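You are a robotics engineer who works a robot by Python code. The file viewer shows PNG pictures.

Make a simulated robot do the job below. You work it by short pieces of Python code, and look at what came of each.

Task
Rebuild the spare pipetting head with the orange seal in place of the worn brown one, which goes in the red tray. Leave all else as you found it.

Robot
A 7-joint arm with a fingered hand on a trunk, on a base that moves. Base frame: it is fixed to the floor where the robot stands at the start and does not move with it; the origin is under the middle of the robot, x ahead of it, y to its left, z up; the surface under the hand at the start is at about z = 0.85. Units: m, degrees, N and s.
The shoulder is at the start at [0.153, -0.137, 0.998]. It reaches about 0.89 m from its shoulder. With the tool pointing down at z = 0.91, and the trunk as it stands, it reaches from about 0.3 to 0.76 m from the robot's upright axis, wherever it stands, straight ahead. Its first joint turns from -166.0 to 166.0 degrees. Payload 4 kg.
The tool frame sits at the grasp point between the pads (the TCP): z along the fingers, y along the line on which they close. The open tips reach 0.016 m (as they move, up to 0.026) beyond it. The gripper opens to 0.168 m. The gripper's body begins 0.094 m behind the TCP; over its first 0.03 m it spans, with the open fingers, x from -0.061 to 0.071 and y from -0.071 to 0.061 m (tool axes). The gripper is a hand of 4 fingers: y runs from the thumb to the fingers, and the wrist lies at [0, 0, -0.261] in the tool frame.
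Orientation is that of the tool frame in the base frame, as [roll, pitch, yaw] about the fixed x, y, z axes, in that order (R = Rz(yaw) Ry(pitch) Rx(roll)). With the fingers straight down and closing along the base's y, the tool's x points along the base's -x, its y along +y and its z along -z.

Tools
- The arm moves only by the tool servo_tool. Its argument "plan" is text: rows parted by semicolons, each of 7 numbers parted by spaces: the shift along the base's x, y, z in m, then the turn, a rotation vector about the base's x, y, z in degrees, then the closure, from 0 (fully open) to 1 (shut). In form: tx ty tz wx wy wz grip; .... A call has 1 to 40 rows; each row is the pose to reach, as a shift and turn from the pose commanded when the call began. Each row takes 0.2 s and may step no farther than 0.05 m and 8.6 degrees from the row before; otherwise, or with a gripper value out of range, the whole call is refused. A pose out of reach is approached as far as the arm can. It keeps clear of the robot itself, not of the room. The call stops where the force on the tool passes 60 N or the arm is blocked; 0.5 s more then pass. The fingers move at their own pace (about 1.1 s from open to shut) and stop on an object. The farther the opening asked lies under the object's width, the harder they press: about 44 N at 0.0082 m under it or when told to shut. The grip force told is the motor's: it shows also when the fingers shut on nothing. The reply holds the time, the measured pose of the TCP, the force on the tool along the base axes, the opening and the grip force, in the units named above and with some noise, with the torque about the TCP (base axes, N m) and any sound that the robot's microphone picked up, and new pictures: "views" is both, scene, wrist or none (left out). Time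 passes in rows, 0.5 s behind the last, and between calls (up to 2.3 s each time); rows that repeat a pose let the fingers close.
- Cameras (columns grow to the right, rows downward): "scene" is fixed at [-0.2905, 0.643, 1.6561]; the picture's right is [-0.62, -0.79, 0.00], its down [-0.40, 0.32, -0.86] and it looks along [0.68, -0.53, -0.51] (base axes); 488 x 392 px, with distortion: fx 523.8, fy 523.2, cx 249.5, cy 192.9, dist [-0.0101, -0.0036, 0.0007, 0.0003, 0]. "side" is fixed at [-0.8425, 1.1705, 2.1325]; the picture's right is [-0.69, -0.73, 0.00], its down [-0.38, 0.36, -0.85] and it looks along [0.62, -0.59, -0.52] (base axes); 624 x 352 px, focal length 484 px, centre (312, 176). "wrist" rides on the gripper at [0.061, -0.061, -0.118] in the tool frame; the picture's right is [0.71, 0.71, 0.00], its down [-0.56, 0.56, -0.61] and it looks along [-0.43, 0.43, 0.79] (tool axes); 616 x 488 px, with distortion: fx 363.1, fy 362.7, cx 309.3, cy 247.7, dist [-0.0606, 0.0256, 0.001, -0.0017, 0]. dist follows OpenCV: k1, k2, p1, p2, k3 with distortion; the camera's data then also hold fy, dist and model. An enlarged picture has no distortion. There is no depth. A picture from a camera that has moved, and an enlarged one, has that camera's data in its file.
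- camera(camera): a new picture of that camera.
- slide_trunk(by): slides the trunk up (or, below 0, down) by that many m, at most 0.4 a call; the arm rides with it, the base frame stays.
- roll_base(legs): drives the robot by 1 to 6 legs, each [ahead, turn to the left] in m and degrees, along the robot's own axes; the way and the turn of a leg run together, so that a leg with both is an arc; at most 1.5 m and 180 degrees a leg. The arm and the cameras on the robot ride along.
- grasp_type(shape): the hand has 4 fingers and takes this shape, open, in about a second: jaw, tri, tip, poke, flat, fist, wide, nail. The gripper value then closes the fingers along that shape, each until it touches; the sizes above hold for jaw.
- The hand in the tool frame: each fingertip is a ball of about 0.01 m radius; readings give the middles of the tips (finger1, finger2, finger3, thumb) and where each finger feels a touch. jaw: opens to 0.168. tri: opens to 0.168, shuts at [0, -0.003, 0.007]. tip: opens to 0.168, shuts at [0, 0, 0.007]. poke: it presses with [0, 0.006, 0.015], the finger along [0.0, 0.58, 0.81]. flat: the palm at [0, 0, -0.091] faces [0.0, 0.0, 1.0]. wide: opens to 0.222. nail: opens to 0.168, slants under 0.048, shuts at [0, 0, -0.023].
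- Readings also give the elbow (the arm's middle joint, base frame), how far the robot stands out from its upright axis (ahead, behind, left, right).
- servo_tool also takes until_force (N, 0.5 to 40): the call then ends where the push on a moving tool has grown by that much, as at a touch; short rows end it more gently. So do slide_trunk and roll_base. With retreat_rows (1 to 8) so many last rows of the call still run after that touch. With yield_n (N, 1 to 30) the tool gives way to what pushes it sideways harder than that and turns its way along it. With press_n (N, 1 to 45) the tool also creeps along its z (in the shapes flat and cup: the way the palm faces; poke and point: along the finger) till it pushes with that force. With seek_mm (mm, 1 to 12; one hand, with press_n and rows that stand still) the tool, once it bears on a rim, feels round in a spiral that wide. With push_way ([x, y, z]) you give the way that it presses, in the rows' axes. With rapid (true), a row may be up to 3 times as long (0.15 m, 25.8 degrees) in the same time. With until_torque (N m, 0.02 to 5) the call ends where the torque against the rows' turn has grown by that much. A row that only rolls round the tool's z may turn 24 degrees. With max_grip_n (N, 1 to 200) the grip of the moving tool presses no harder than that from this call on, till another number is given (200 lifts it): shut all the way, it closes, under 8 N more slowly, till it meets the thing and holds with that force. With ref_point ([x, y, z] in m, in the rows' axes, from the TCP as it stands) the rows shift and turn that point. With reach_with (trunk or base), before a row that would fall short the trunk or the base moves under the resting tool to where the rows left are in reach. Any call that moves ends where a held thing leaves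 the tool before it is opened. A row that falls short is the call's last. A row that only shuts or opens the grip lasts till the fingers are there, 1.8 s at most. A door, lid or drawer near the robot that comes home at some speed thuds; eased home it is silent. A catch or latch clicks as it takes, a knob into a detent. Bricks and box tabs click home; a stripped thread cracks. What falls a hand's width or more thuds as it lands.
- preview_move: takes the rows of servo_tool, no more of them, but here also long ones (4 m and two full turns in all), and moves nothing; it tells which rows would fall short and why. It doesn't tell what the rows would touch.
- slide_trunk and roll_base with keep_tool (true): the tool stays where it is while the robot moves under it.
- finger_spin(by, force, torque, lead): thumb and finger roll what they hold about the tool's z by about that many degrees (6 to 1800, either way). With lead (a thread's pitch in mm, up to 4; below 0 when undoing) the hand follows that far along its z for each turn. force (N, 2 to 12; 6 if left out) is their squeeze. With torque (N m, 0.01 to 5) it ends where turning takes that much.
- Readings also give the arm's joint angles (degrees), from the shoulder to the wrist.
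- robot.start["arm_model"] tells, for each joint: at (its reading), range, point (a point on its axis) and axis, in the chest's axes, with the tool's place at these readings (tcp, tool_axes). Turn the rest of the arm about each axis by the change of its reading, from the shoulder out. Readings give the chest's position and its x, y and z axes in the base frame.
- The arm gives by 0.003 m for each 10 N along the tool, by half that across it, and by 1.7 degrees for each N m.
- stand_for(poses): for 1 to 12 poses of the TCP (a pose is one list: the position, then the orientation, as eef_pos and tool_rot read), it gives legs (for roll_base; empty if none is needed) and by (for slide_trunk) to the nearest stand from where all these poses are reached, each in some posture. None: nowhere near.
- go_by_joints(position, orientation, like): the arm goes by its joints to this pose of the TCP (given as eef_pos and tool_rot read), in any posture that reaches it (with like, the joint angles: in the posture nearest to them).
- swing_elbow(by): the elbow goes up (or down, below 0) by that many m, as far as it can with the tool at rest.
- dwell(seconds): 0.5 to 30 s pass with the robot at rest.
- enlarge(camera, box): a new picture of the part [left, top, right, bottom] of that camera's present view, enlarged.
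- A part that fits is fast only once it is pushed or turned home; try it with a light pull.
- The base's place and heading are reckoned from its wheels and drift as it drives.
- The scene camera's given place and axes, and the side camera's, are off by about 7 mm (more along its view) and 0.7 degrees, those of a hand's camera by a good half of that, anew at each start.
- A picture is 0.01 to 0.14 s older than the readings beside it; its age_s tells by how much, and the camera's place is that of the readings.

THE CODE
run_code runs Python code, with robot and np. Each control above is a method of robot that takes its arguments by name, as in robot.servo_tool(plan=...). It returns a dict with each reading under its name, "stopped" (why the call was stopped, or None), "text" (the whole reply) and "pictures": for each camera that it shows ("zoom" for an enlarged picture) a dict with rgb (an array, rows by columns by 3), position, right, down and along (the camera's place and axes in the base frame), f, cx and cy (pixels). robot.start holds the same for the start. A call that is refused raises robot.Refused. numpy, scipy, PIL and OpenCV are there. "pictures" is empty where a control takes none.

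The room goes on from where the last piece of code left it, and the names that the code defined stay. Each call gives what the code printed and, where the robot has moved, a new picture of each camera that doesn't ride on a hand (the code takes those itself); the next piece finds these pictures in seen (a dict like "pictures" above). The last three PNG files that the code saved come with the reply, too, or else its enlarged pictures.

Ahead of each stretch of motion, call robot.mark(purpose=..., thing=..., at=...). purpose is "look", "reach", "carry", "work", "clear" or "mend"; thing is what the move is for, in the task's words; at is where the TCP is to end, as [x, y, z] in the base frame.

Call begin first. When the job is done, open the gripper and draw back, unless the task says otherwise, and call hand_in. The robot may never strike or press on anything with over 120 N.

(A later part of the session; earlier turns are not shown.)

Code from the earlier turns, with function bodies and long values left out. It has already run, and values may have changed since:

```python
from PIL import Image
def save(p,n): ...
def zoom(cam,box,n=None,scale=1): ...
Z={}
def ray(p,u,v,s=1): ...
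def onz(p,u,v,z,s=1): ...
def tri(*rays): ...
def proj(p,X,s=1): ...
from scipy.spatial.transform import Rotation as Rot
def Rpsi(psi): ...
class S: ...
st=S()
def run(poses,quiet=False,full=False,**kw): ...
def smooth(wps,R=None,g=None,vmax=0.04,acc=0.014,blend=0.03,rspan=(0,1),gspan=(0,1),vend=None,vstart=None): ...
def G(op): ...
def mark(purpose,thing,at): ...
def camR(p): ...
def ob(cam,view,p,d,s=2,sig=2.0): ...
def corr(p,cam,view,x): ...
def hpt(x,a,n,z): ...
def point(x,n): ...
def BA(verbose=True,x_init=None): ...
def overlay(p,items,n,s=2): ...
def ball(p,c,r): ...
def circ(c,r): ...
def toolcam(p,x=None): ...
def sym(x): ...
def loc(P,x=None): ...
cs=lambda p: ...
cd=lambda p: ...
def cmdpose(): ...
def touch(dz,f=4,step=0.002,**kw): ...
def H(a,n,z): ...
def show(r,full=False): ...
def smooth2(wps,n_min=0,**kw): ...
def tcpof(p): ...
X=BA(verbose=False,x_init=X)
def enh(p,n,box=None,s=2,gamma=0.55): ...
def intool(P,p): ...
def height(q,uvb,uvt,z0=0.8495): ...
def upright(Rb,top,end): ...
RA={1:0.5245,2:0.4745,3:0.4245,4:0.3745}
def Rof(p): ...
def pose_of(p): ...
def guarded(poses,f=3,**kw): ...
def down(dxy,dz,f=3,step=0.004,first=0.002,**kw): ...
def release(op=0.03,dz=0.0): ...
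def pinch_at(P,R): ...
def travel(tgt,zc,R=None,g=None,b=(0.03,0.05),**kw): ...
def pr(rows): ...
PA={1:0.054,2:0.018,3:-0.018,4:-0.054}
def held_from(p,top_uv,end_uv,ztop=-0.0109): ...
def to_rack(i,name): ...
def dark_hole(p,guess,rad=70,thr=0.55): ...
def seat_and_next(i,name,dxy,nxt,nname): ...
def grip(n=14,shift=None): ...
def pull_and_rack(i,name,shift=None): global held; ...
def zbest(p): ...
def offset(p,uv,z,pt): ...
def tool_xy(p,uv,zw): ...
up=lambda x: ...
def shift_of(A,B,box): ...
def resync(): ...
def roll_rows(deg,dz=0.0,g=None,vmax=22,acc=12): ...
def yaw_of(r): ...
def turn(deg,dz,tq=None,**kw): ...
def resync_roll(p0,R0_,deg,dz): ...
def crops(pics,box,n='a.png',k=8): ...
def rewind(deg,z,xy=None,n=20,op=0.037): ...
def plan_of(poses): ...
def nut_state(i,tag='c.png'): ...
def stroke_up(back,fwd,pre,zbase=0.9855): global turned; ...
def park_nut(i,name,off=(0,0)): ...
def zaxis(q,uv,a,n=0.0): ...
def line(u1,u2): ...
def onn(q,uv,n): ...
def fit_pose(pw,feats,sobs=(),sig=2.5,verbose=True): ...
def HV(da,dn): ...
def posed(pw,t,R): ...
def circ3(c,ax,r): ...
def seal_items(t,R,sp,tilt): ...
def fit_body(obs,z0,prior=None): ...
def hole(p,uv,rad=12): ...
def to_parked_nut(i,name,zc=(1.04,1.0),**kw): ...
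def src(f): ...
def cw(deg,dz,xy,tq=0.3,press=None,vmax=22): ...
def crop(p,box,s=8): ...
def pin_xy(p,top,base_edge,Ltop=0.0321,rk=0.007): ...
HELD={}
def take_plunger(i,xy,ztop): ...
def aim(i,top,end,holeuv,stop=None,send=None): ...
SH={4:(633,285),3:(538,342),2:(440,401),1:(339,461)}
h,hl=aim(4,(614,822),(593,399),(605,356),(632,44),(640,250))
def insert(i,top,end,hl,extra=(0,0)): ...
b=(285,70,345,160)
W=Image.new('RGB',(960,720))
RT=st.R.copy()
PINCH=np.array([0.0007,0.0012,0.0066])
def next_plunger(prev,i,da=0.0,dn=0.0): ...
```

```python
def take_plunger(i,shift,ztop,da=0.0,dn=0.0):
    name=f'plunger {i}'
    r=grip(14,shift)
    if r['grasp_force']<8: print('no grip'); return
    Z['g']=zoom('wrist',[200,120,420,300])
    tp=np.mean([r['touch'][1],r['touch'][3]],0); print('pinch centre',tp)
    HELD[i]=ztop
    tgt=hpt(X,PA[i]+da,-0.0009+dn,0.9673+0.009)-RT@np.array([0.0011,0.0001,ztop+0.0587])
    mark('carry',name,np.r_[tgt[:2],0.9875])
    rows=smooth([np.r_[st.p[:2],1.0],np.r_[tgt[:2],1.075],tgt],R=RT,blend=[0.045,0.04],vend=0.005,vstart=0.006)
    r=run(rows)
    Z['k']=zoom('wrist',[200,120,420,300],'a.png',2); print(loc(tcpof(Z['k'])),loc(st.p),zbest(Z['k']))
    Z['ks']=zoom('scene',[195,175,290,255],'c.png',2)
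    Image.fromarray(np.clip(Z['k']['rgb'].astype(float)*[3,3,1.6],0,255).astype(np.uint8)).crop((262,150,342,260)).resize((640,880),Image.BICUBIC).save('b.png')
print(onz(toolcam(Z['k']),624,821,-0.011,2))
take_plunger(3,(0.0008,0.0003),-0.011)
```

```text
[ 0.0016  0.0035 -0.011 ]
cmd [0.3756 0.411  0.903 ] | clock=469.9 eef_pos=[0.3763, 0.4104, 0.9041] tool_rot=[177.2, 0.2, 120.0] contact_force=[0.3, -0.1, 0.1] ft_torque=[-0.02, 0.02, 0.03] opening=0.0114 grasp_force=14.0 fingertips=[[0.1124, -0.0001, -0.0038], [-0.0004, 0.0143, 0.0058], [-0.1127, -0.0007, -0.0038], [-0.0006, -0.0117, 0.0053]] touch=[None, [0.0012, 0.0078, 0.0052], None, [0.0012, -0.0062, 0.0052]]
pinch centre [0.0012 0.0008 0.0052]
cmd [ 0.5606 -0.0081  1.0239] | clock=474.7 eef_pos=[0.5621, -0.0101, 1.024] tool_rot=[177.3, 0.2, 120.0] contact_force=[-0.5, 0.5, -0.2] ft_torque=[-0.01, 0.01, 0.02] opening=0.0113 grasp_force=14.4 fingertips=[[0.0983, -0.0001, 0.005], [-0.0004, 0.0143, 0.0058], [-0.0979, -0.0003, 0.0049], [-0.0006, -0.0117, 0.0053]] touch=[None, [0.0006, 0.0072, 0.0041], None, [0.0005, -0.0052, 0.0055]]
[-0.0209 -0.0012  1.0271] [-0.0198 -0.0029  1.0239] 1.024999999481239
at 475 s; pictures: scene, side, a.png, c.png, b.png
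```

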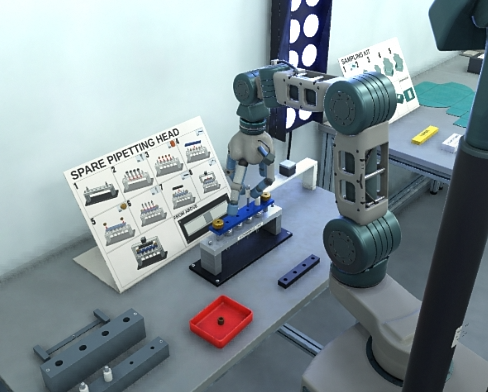

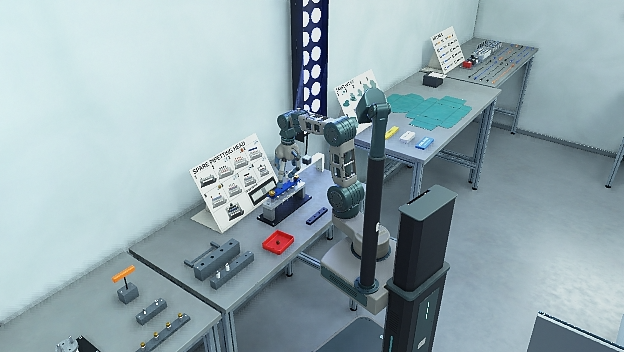

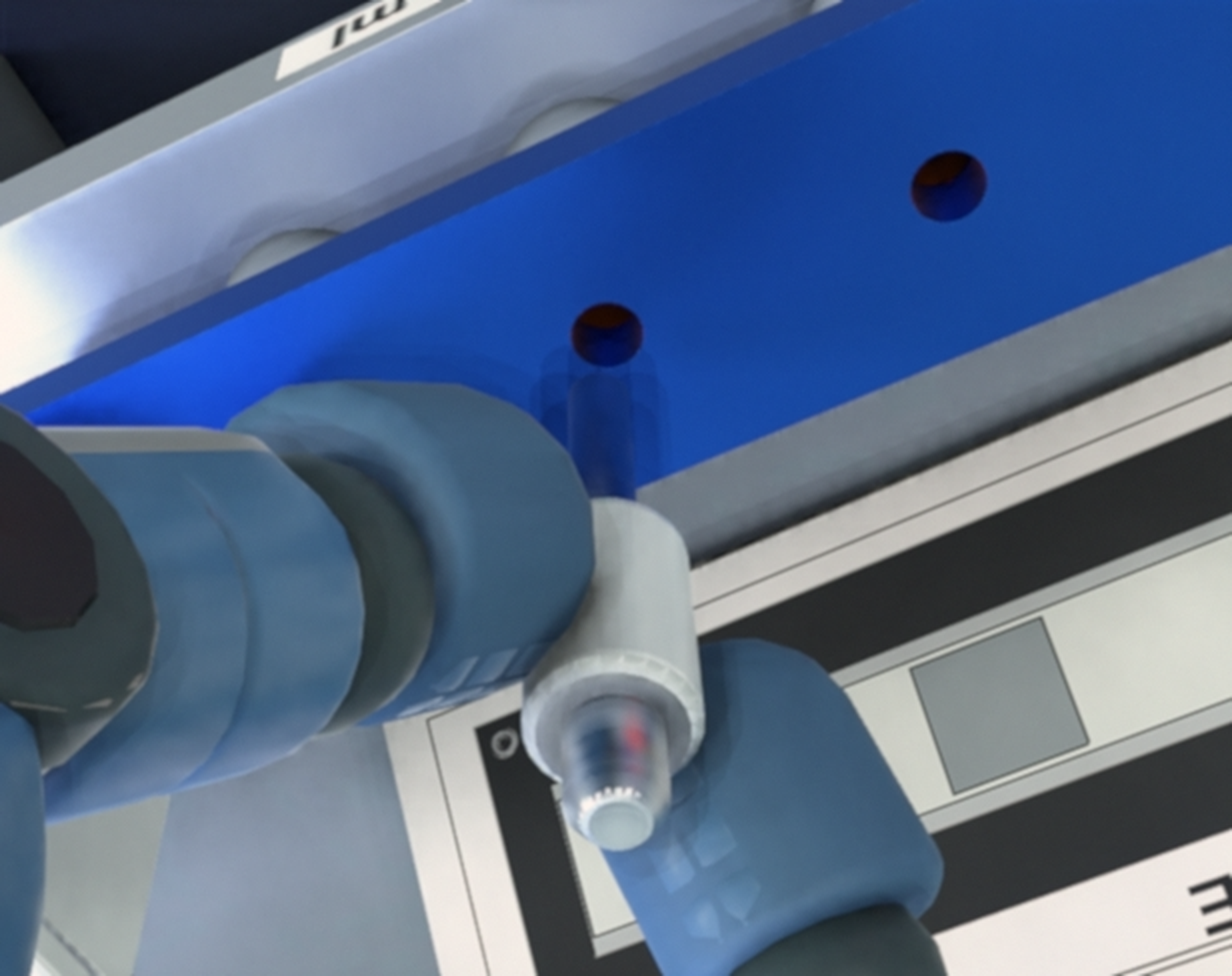

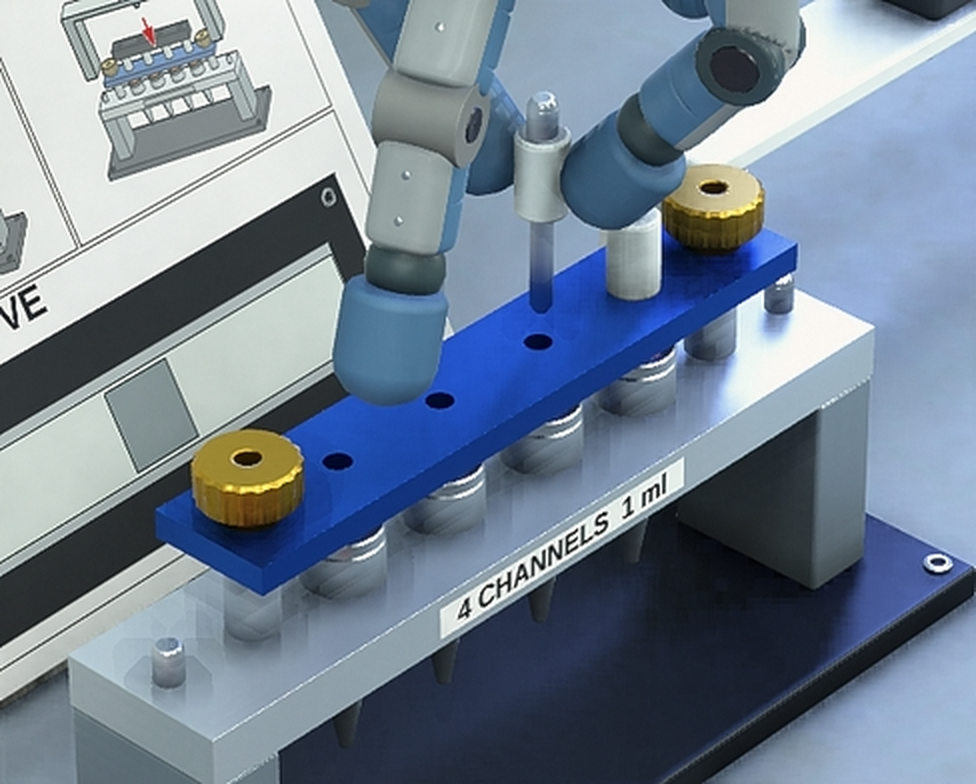

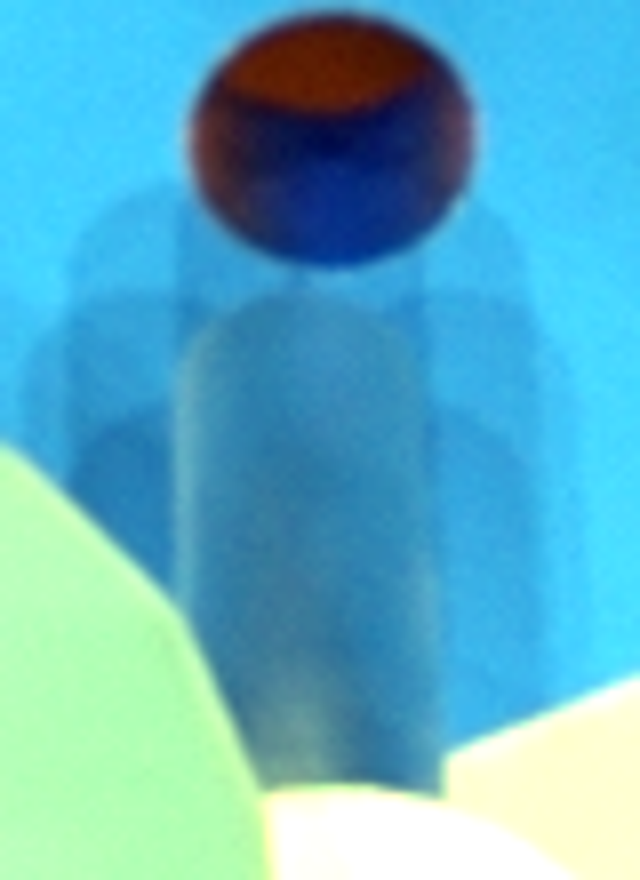

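```python
h,hl=aim(3,(619,826),(599,403),(607,335),(543,96),(541,303))
R_=upright(st.R,h['top'],h['end']); print(Rot.from_matrix(R_@st.R.T).as_rotvec(degrees=True)); print('offset world',st.R@(hl-h['end']))
```

```text
{'top': array([ 0.001 ,  0.0036, -0.011 ]), 'end': array([0.0014, 0.0008, 0.0477])}
hole (tool) [ 0.0035 -0.0001  0.0577] head [-0.0175 -0.      0.9694]  end [-0.0192  0.0011  0.9794] top [-0.0194  0.0011  1.0382]
scene shift [ 0.0025 -0.002   0.    ]
top tri [ 0.0021  0.0025 -0.0127] gap 6.699523904200924e-05
end tri [0.0016 0.0007 0.0473] gap 0.0003180820908194746
[-0.3663  0.0085  0.    ]
offset world [-0.0014  0.0015 -0.01  ]
at 475 s; pictures: none, as the robot has not moved
```

```python
insert(3,(0.0012,0.0034,-0.0112),(0.0015,0.0007,0.0475),hl)
def seat_cmp(i):
    u,v=np.array(SH[i])//2; b=(u-30,v-72,u+30,v+18)
    W=Image.new('RGB',(960,720)); W.paste(crop(Z['s7'],b),(0,0)); W.paste(crop(Z['ks'],b),(480,0)); W.save('b.png')
    print(shift_of(Z['s7']['rgb'],Z['ks']['rgb'],(u-8,v-56,u+8,v-30)))
seat_cmp(3)
```

```text
cmd [ 0.5595 -0.0063  0.9855] | clock=477.9 eef_pos=[0.5614, -0.007, 0.9859] tool_rot=[177.7, 0.4, 120.0] contact_force=[0.1, -1.4, 1.6] ft_torque=[0.0, -0.01, -0.04] opening=0.0114 grasp_force=13.8 fingertips=[[0.0983, -0.0001, 0.005], [-0.0004, 0.0143, 0.0058], [-0.0979, -0.0003, 0.0049], [-0.0006, -0.0117, 0.0053]] touch=[None, [0.0012, 0.0081, 0.0045], None, [0.0012, -0.005, 0.0057]]
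expected seat 0.9869966221488418
(array([-0.125,  2.375]), 0.8676824569702148)
at 478 s; pictures: scene, side, a.png, c.png, b.png
```

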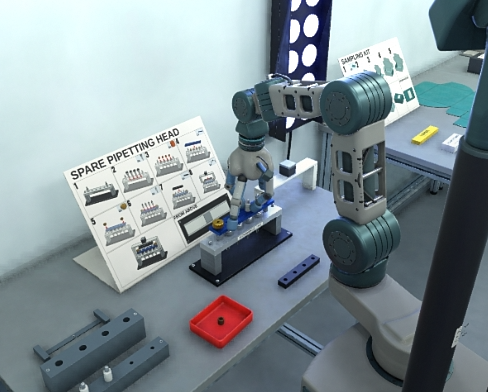

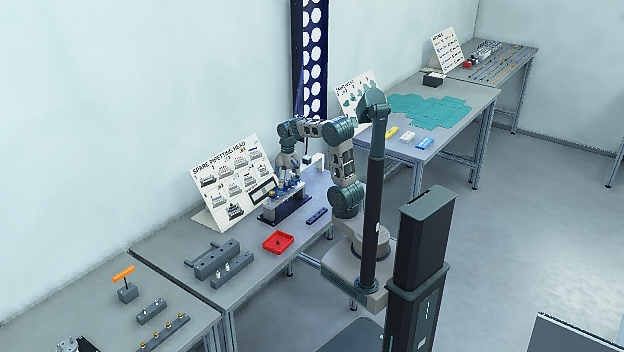

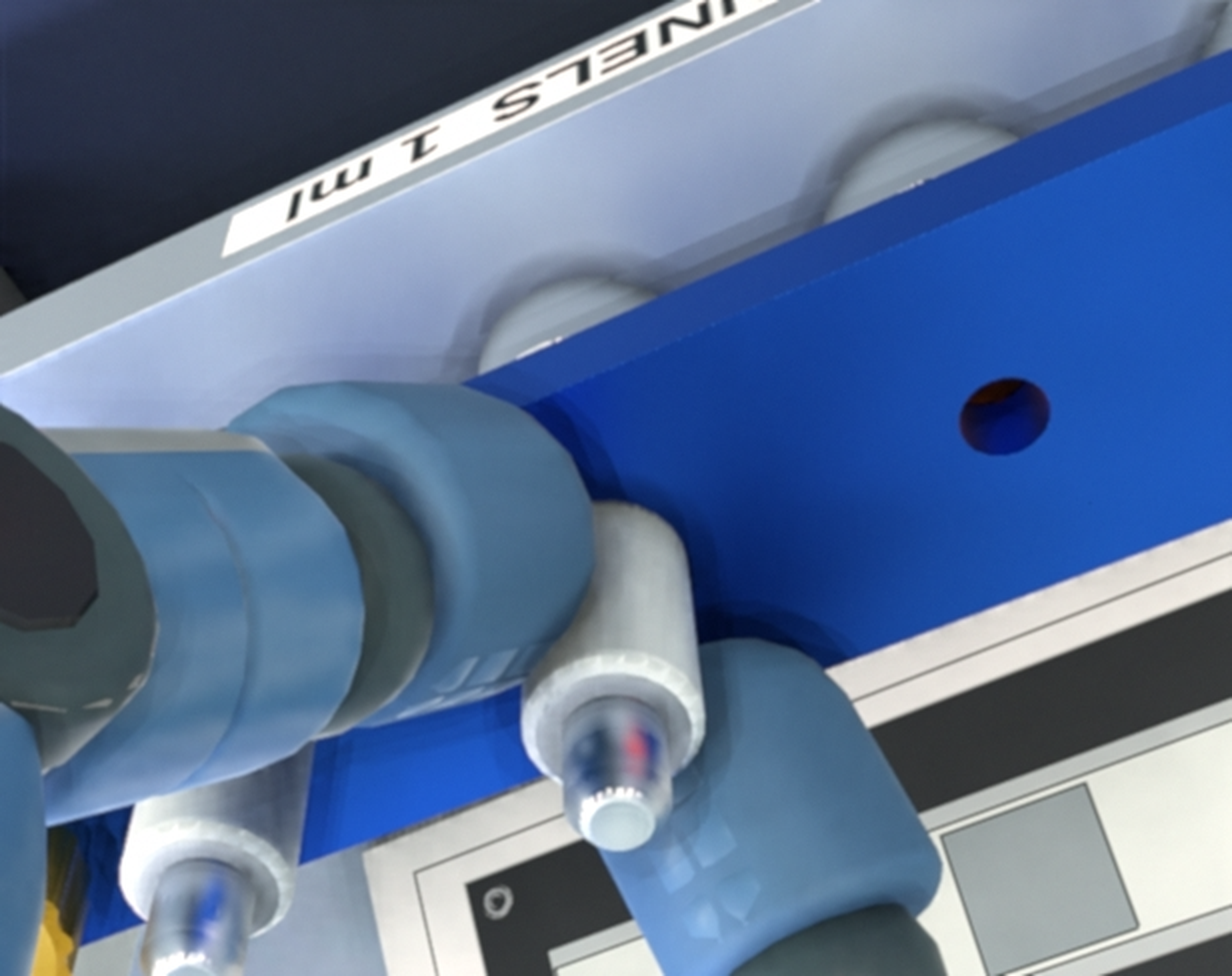

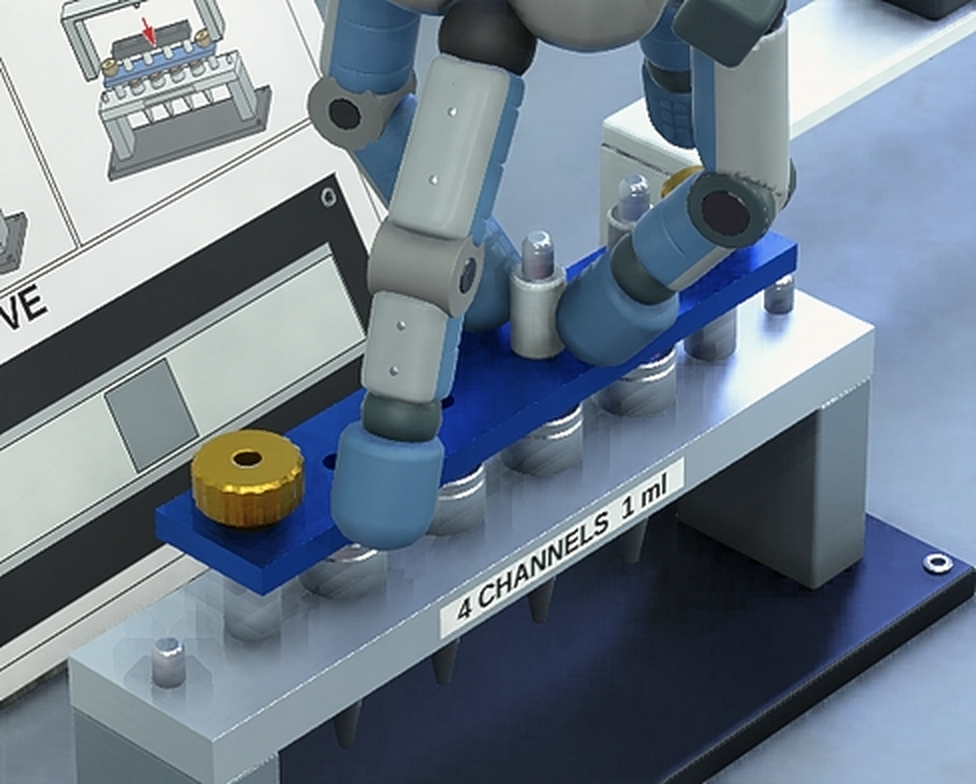

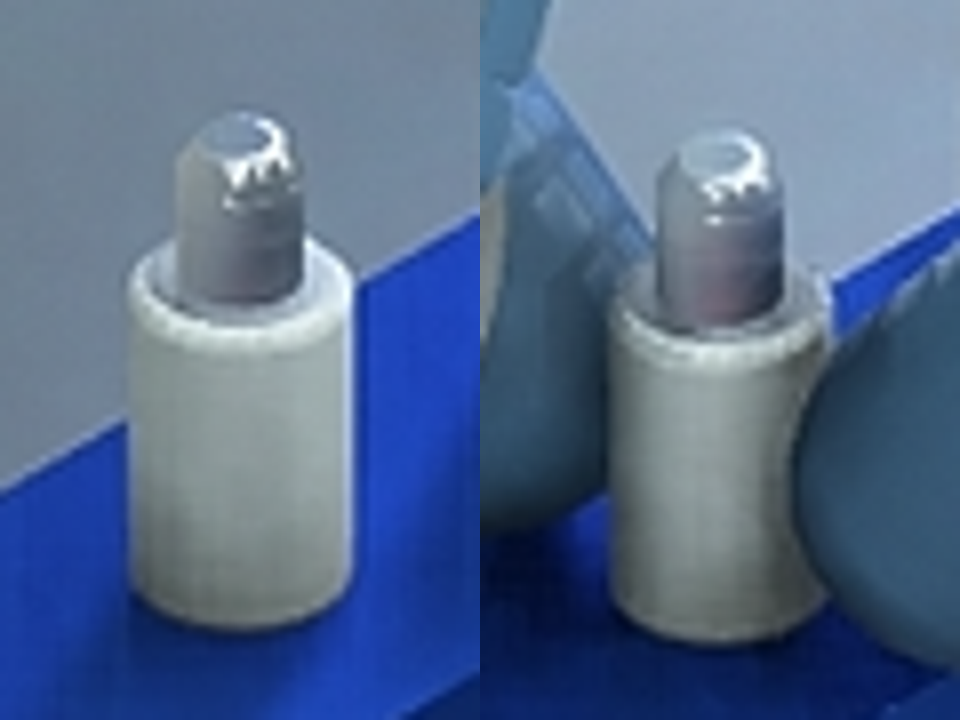

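```python
next_plunger(3,2,da=0.0008)
```

```text
cmd [ 0.5595 -0.0063  0.9855] | clock=479.2 eef_pos=[0.5606, -0.0075, 0.9847] tool_rot=[177.7, 0.4, 120.0] contact_force=[-0.6, -0.6, -0.5] ft_torque=[-0.03, -0.01, -0.01] opening=0.0332 grasp_force=0.1 fingertips=[[0.1229, -0.0002, -0.011], [0.0003, 0.0252, 0.0062], [-0.121, 0.0003, -0.0112], [-0.0002, -0.0261, 0.0067]]
    mean force: [0.29, -0.5, 1.2]
cmd [0.3668 0.4602 0.903 ] | clock=483.8 eef_pos=[0.3673, 0.4605, 0.901] tool_rot=[176.9, 0.4, 119.9] contact_force=[0.0, 0.2, 0.2] ft_torque=[0.0, 0.0, 0.01] opening=0.0333 grasp_force=0.0 fingertips=[[0.1243, 0.0, -0.0119], [0.0003, 0.0252, 0.0062], [-0.1237, -0.0003, -0.0135], [-0.0002, -0.0261, 0.0067]]
[ 0.4751 -0.1126  0.9019] [ 0.4751 -0.1119  0.903 ] 0.9019550856033393
at 484 s; pictures: scene, side, a.png
```

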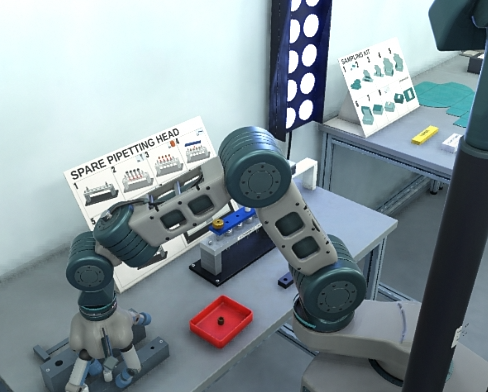

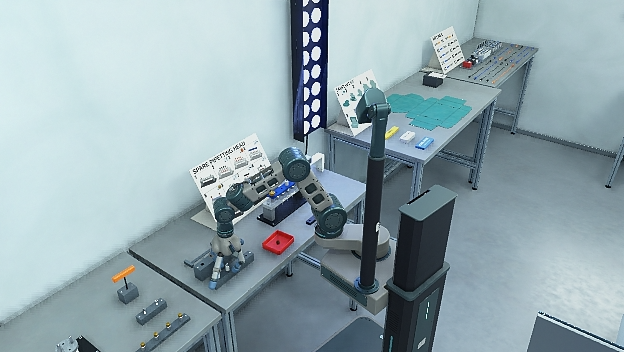

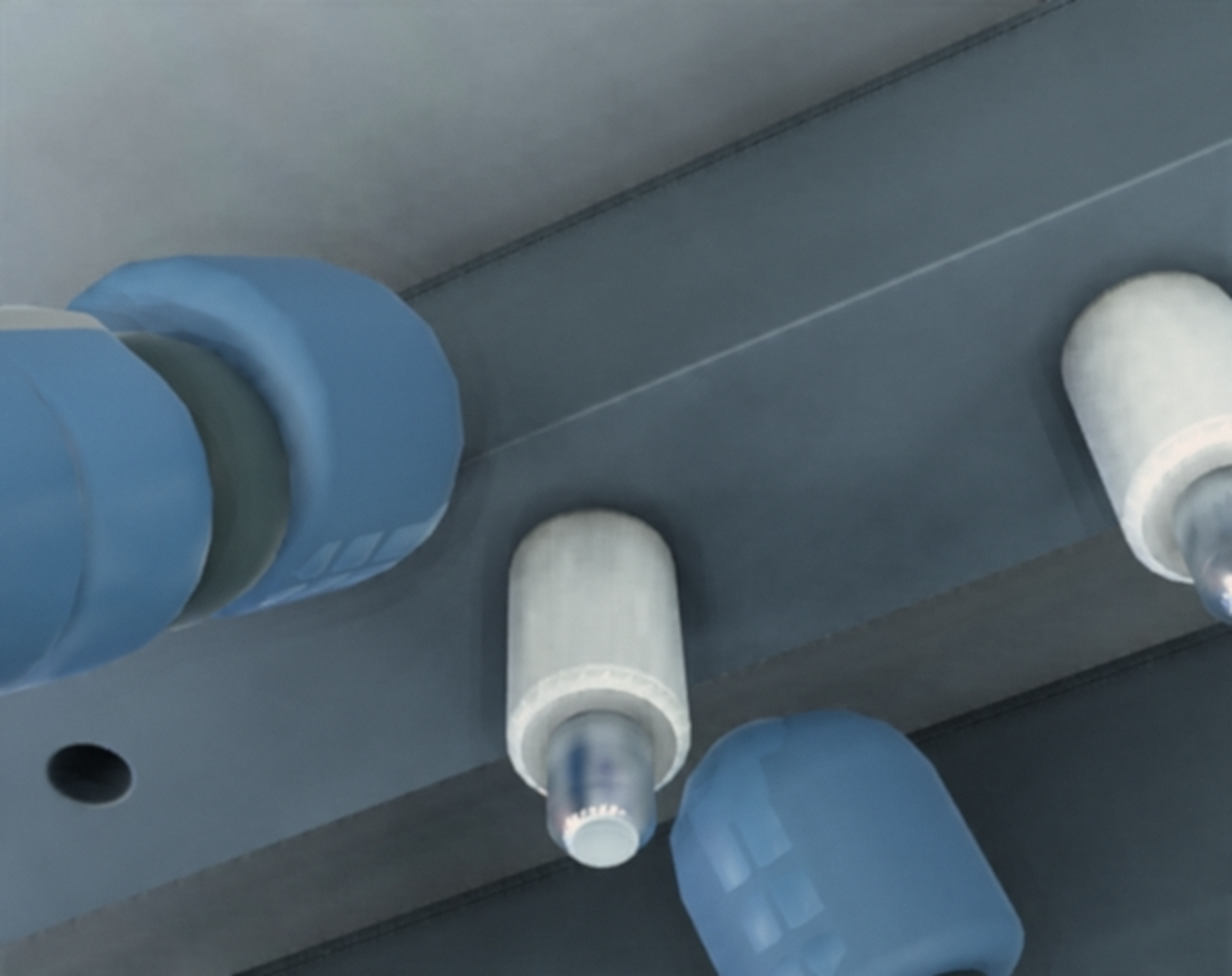

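```python
zt=zbest(Z['k'])-0.9145; a=onz(toolcam(Z['k']),604,842,zt,2); print(a)
take_plunger(2,a[:2]-[0.001,0.0034],zt,da=0.0012,dn=-0.0007)
```

```text
[ 0.0001  0.003  -0.0125]
cmd [0.3669 0.4592 0.903 ] | clock=489.1 eef_pos=[0.3637, 0.459, 0.9012] tool_rot=[177.5, 0.4, 119.7] contact_force=[-4.1, -1.8, -1.5] ft_torque=[-0.06, 0.24, -0.12] opening=0.0131 grasp_force=14.2 fingertips=[[0.0973, 0.0003, 0.0053], [-0.0002, 0.0118, 0.004], [-0.0968, -0.0004, 0.0056], [-0.0007, -0.0149, 0.0071]] touch=[None, [0.0003, 0.0079, 0.004], None, [-0.0056, -0.0155, 0.0167]]
pinch centre [-0.0027 -0.0038  0.0103]
cmd [0.5535 0.0284 1.0224] | clock=494.3 eef_pos=[0.5542, 0.0288, 1.023] tool_rot=[177.3, 0.3, 120.0] contact_force=[0.5, 0.2, -1.1] ft_torque=[-0.03, -0.01, -0.01] opening=0.0134 grasp_force=6.2 fingertips=[[0.0963, -0.0007, 0.0058], [-0.0002, 0.0118, 0.004], [-0.0963, -0.0004, 0.0058], [0.0001, -0.013, 0.0063]] touch=[None, [0.0001, 0.0086, 0.0034], None, [0.0004, -0.0061, 0.0054]]
[ 0.0185 -0.0025  1.0235] [ 0.0174 -0.0036  1.0224] 1.0229523643749532
at 494 s; pictures: scene, side, a.png, c.png, b.png
```

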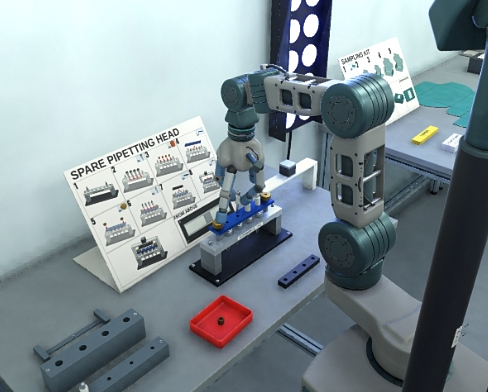

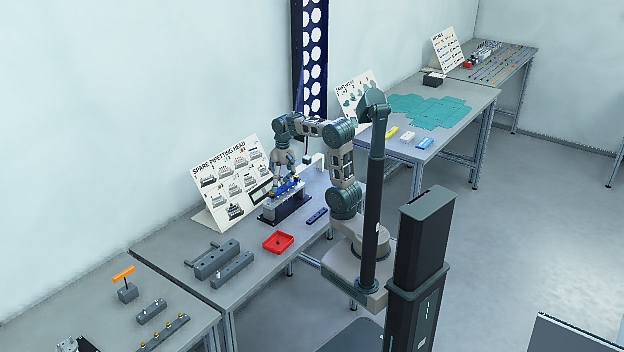

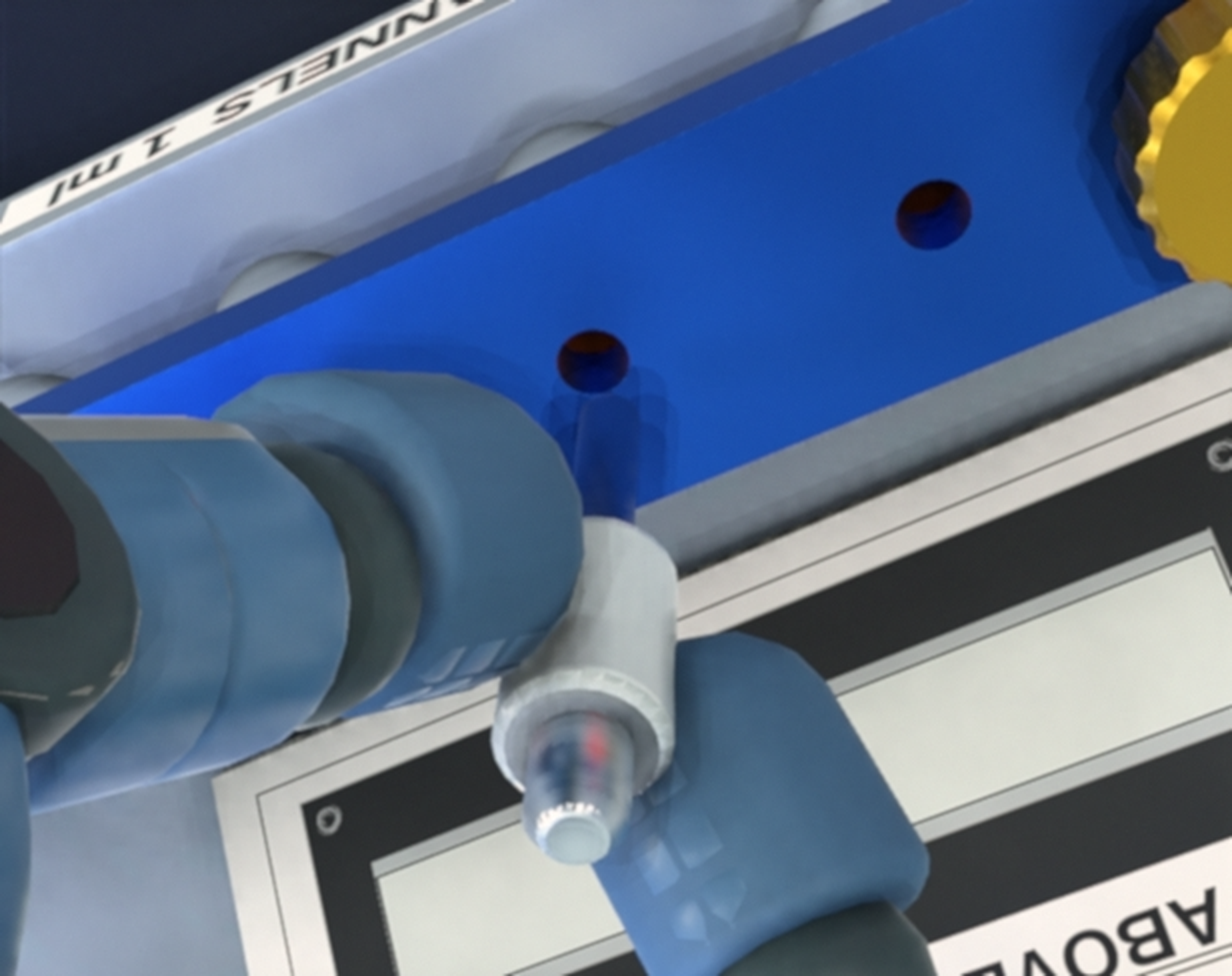

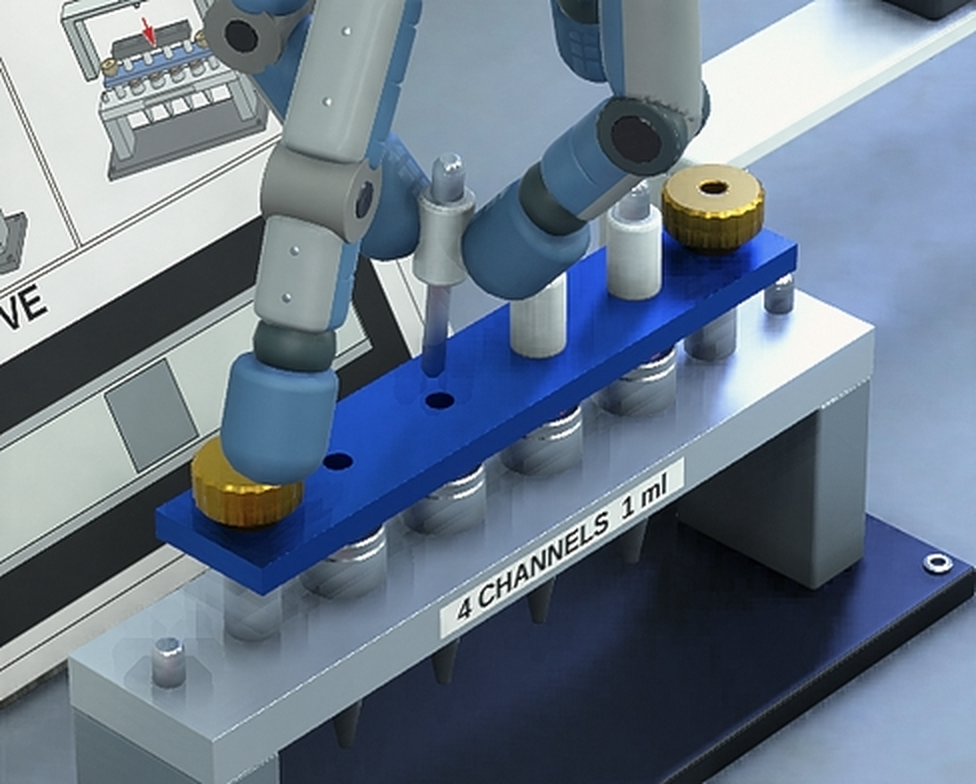

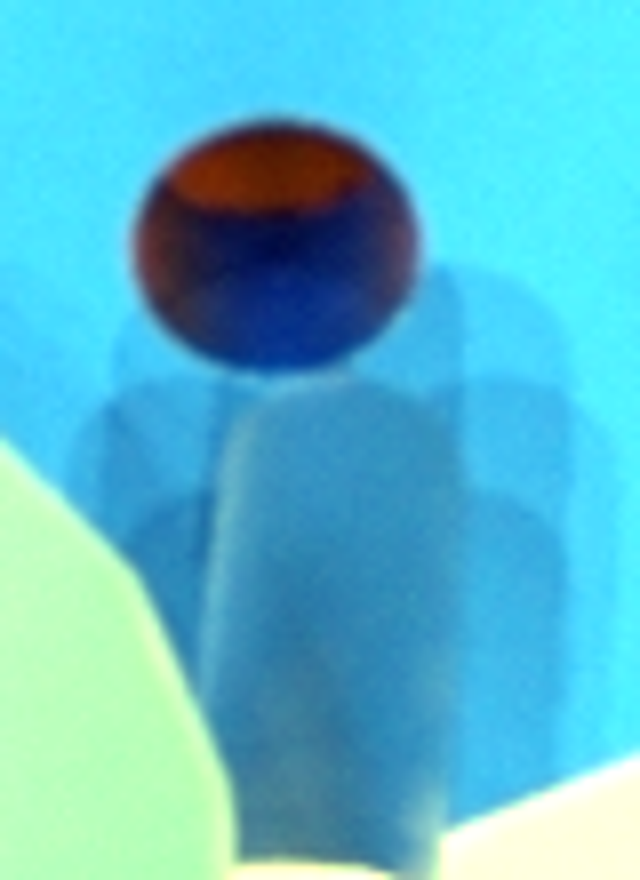

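```python
HELD[2]=-0.0125
h,hl=aim(2,(578,839),(609,424.5),(593.5,361),(449,158),(433,366))
R_=upright(st.R,h['top'],h['end']); print(Rot.from_matrix(R_@st.R.T).as_rotvec(degrees=True), Rot.from_matrix(R_).as_euler('xyz',degrees=True)); print('offset world',st.R@(hl-h['end']))
crop(Z['ks'],(195,68,245,213),6).save('b.png')
```

```text
{'top': array([-0.001 ,  0.0015, -0.0125]), 'end': array([0.0011, 0.0026, 0.0462])}
hole (tool) [0.0012 0.0002 0.0557] head [ 0.0197 -0.0005  0.9678]  end [0.0202 0.0013 0.9774] top [ 0.0172 -0.0017  1.036 ]
scene shift [0.     0.0006 0.    ]
top tri [-0.0003  0.0008 -0.0136] gap 0.00017812394186698718
end tri [0.0011 0.0025 0.0462] gap 0.00018408930836085616
[-3.678   2.4755  0.    ] [-178.9344    2.0396  120.1242]
offset world [-0.0017 -0.0008 -0.0096]
at 494 s; pictures: b.png
```

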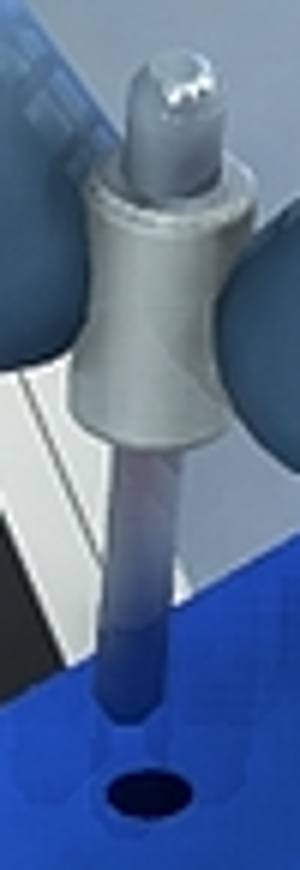

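```python
def insert(i,top,end,hl,extra=(0,0),over=0.0005):
    top,end=np.array(top,float),np.array(end,float)
    R_=upright(st.R,top,end)
    H_=st.p+st.R@hl; e0=st.p+st.R@end
    p1=np.r_[H_[:2]+extra,e0[2]-0.001]-R_@end
    zend=0.9994-(R_@top)[2]+(st.p[2]-zbest(Z['k']))-over
    n=int(np.ceil((p1[2]-zend)/0.004))
    rows=[(p1,R_,st.g)]+[(np.r_[p1[:2],z],R_,st.g) for z in [p1[2]-0.002]+list(np.linspace(p1[2]-0.002,zend,n+1)[1:])]
    r=run(rows,quiet=True,until_force=3)
    if r['stopped']:
        B=cmdpose(); A=np.array(r['fingertips']); st.p=np.r_[p1[:2],(B.mean(0)-R_@A.mean(0))[2]]
    show(r); print('expected seat',zend+over)
    Z['k2']=zoom('wrist',[200,120,420,300],'a.png',2)
    Z['ks']=zoom('scene',[195,175,290,255],'c.png',2)
insert(2,(-0.0007,0.0012,-0.013),(0.0011,0.0026,0.0462),hl)
seat_cmp(2)
```

```text
cmd [0.5541 0.0305 0.9854] | clock=497.1 eef_pos=[0.5547, 0.031, 0.9862] tool_rot=[-178.6, 1.8, 120.1] contact_force=[1.0, 1.1, 0.1] ft_torque=[0.02, 0.0, -0.03] opening=0.0116 grasp_force=6.2 fingertips=[[0.0982, -0.0009, 0.005], [-0.0002, 0.0119, 0.0052], [-0.0976, -0.0003, 0.0051], [0.0001, -0.013, 0.0063]] touch=[None, [0.0004, 0.0076, 0.0052], None, [-0.0007, -0.0059, 0.0062]]
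expected seat 0.9858561949151466
(array([0.  , 1.25]), 0.8530340790748596)
at 497 s; pictures: scene, side, a.png, c.png, b.png
```

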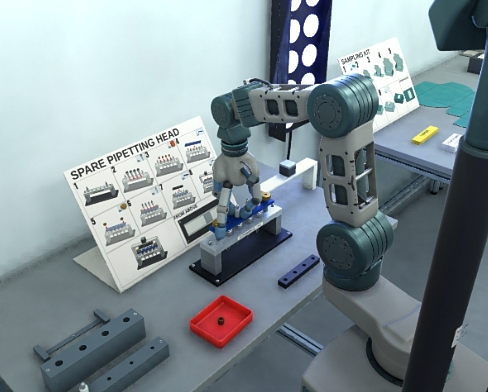

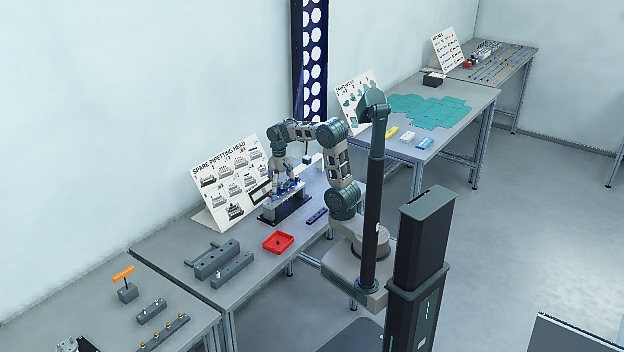

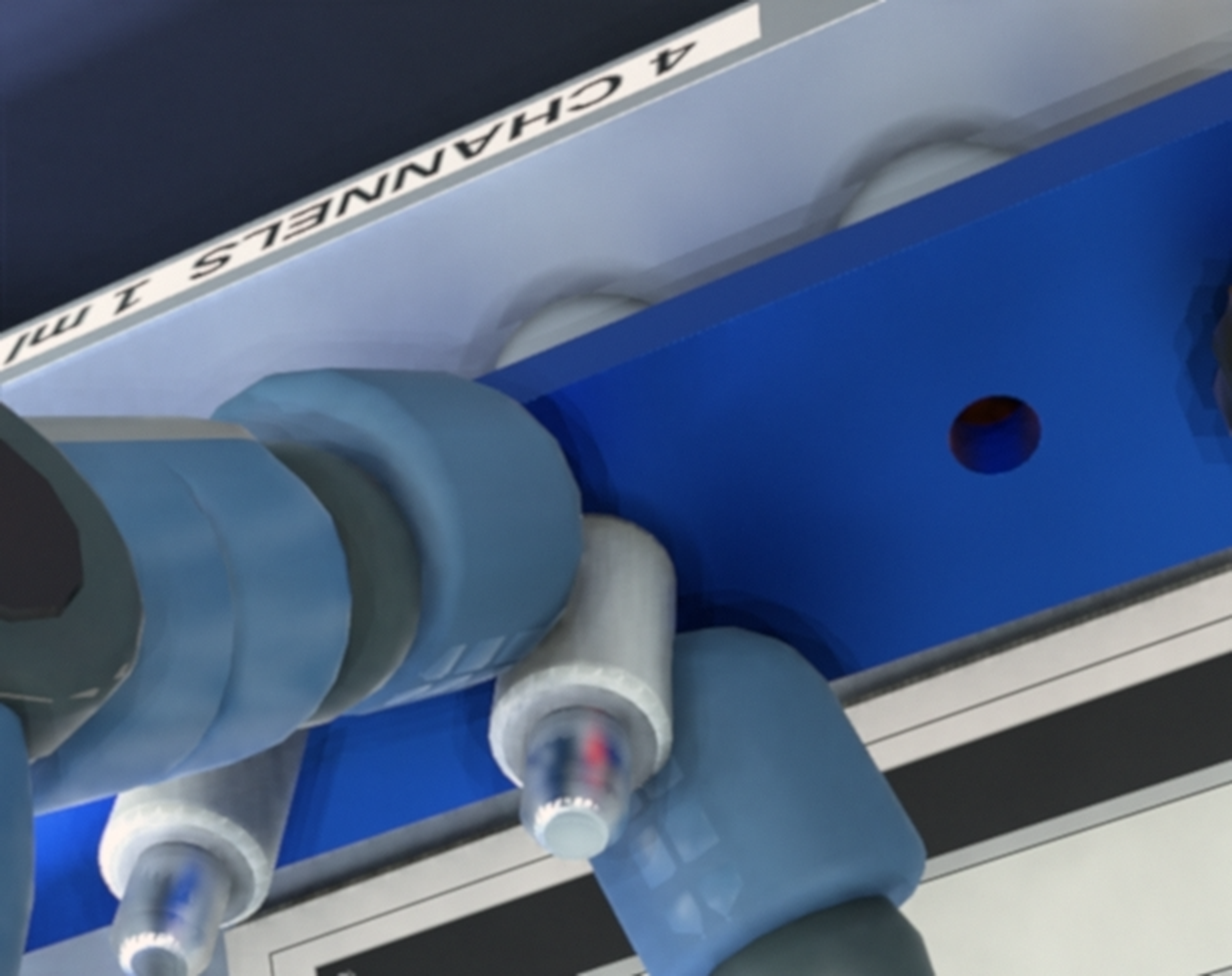

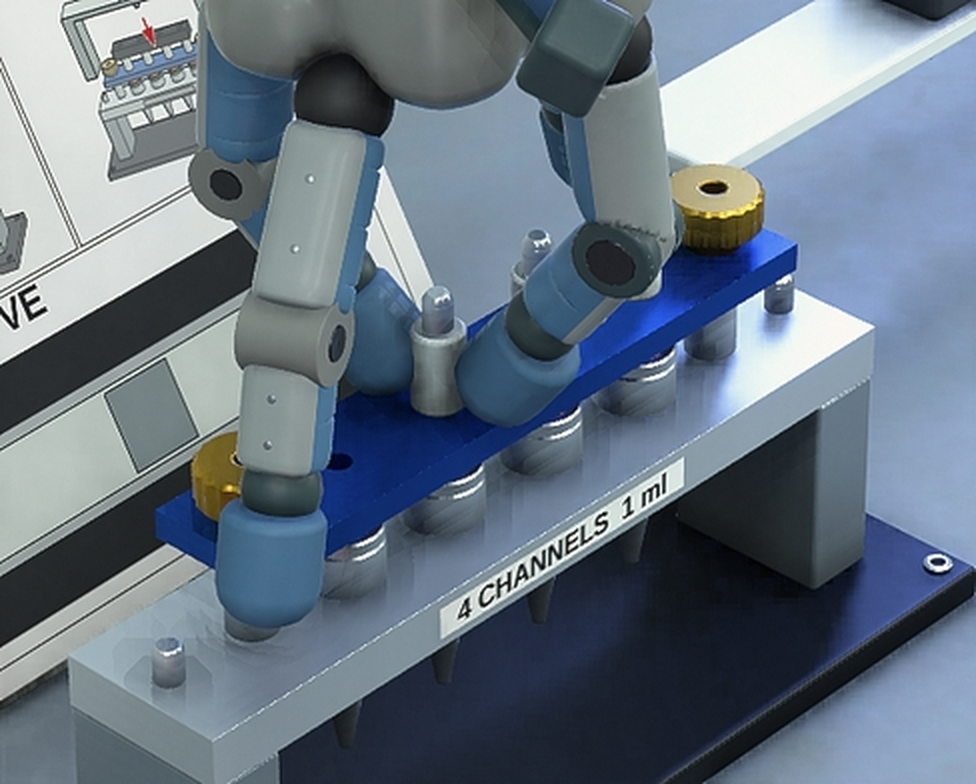

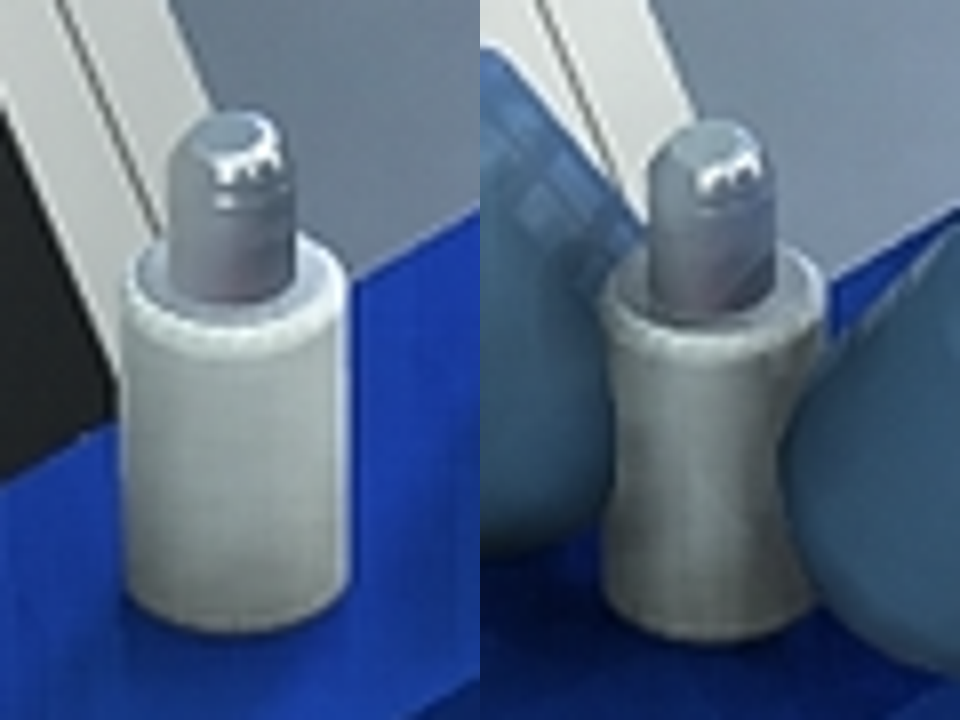

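```python
def next_plunger(prev,i,da=0.0,dn=0.0,z=0.905):
    mark('clear',f'plunger {prev}',st.p+[0,0,0.06]); release(0.032,0.0005)
    tgt=hpt(X,RA[i]+0.001+da,-0.1107+dn,0)-RT@PINCH; tgt[2]=z
    mark('reach',f'plunger {i}',tgt)
    rows=travel(tgt,(1.065,0.99),R=RT,b=(0.035,0.05),vend=0.006,rspan=(0.12,0.8))
    r=run(rows)
    Z['k']=zoom('wrist',[200,120,420,300],'a.png',2); print(loc(tcpof(Z['k'])),loc(st.p),zbest(Z['k']))
next_plunger(2,1,da=-0.0012)
```

```text
cmd [0.5541 0.0305 0.9859] | clock=498.4 eef_pos=[0.5546, 0.031, 0.9864] tool_rot=[-178.6, 1.8, 120.1] contact_force=[0.2, 0.0, 0.6] ft_torque=[0.01, -0.02, 0.01] opening=0.0329 grasp_force=0.0 fingertips=[[0.1234, 0.0012, -0.0122], [-0.0001, 0.025, 0.0057], [-0.1212, -0.0002, -0.01], [0.0, -0.025, 0.0062]]
cmd [0.3584 0.5074 0.905 ] | clock=503.1 eef_pos=[0.3585, 0.508, 0.9027] tool_rot=[177.4, 0.2, 119.9] contact_force=[-0.1, 0.6, 0.6] ft_torque=[-0.01, -0.02, -0.01] opening=0.033 grasp_force=0.1 fingertips=[[0.1241, 0.0003, -0.0123], [-0.0001, 0.025, 0.0057], [-0.124, 0.0007, -0.0116], [0.0, -0.025, 0.0062]]
[ 0.5246 -0.1107  0.903 ] [ 0.5231 -0.1119  0.905 ] 0.9035550856033393
at 503 s; pictures: scene, side, a.png
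```

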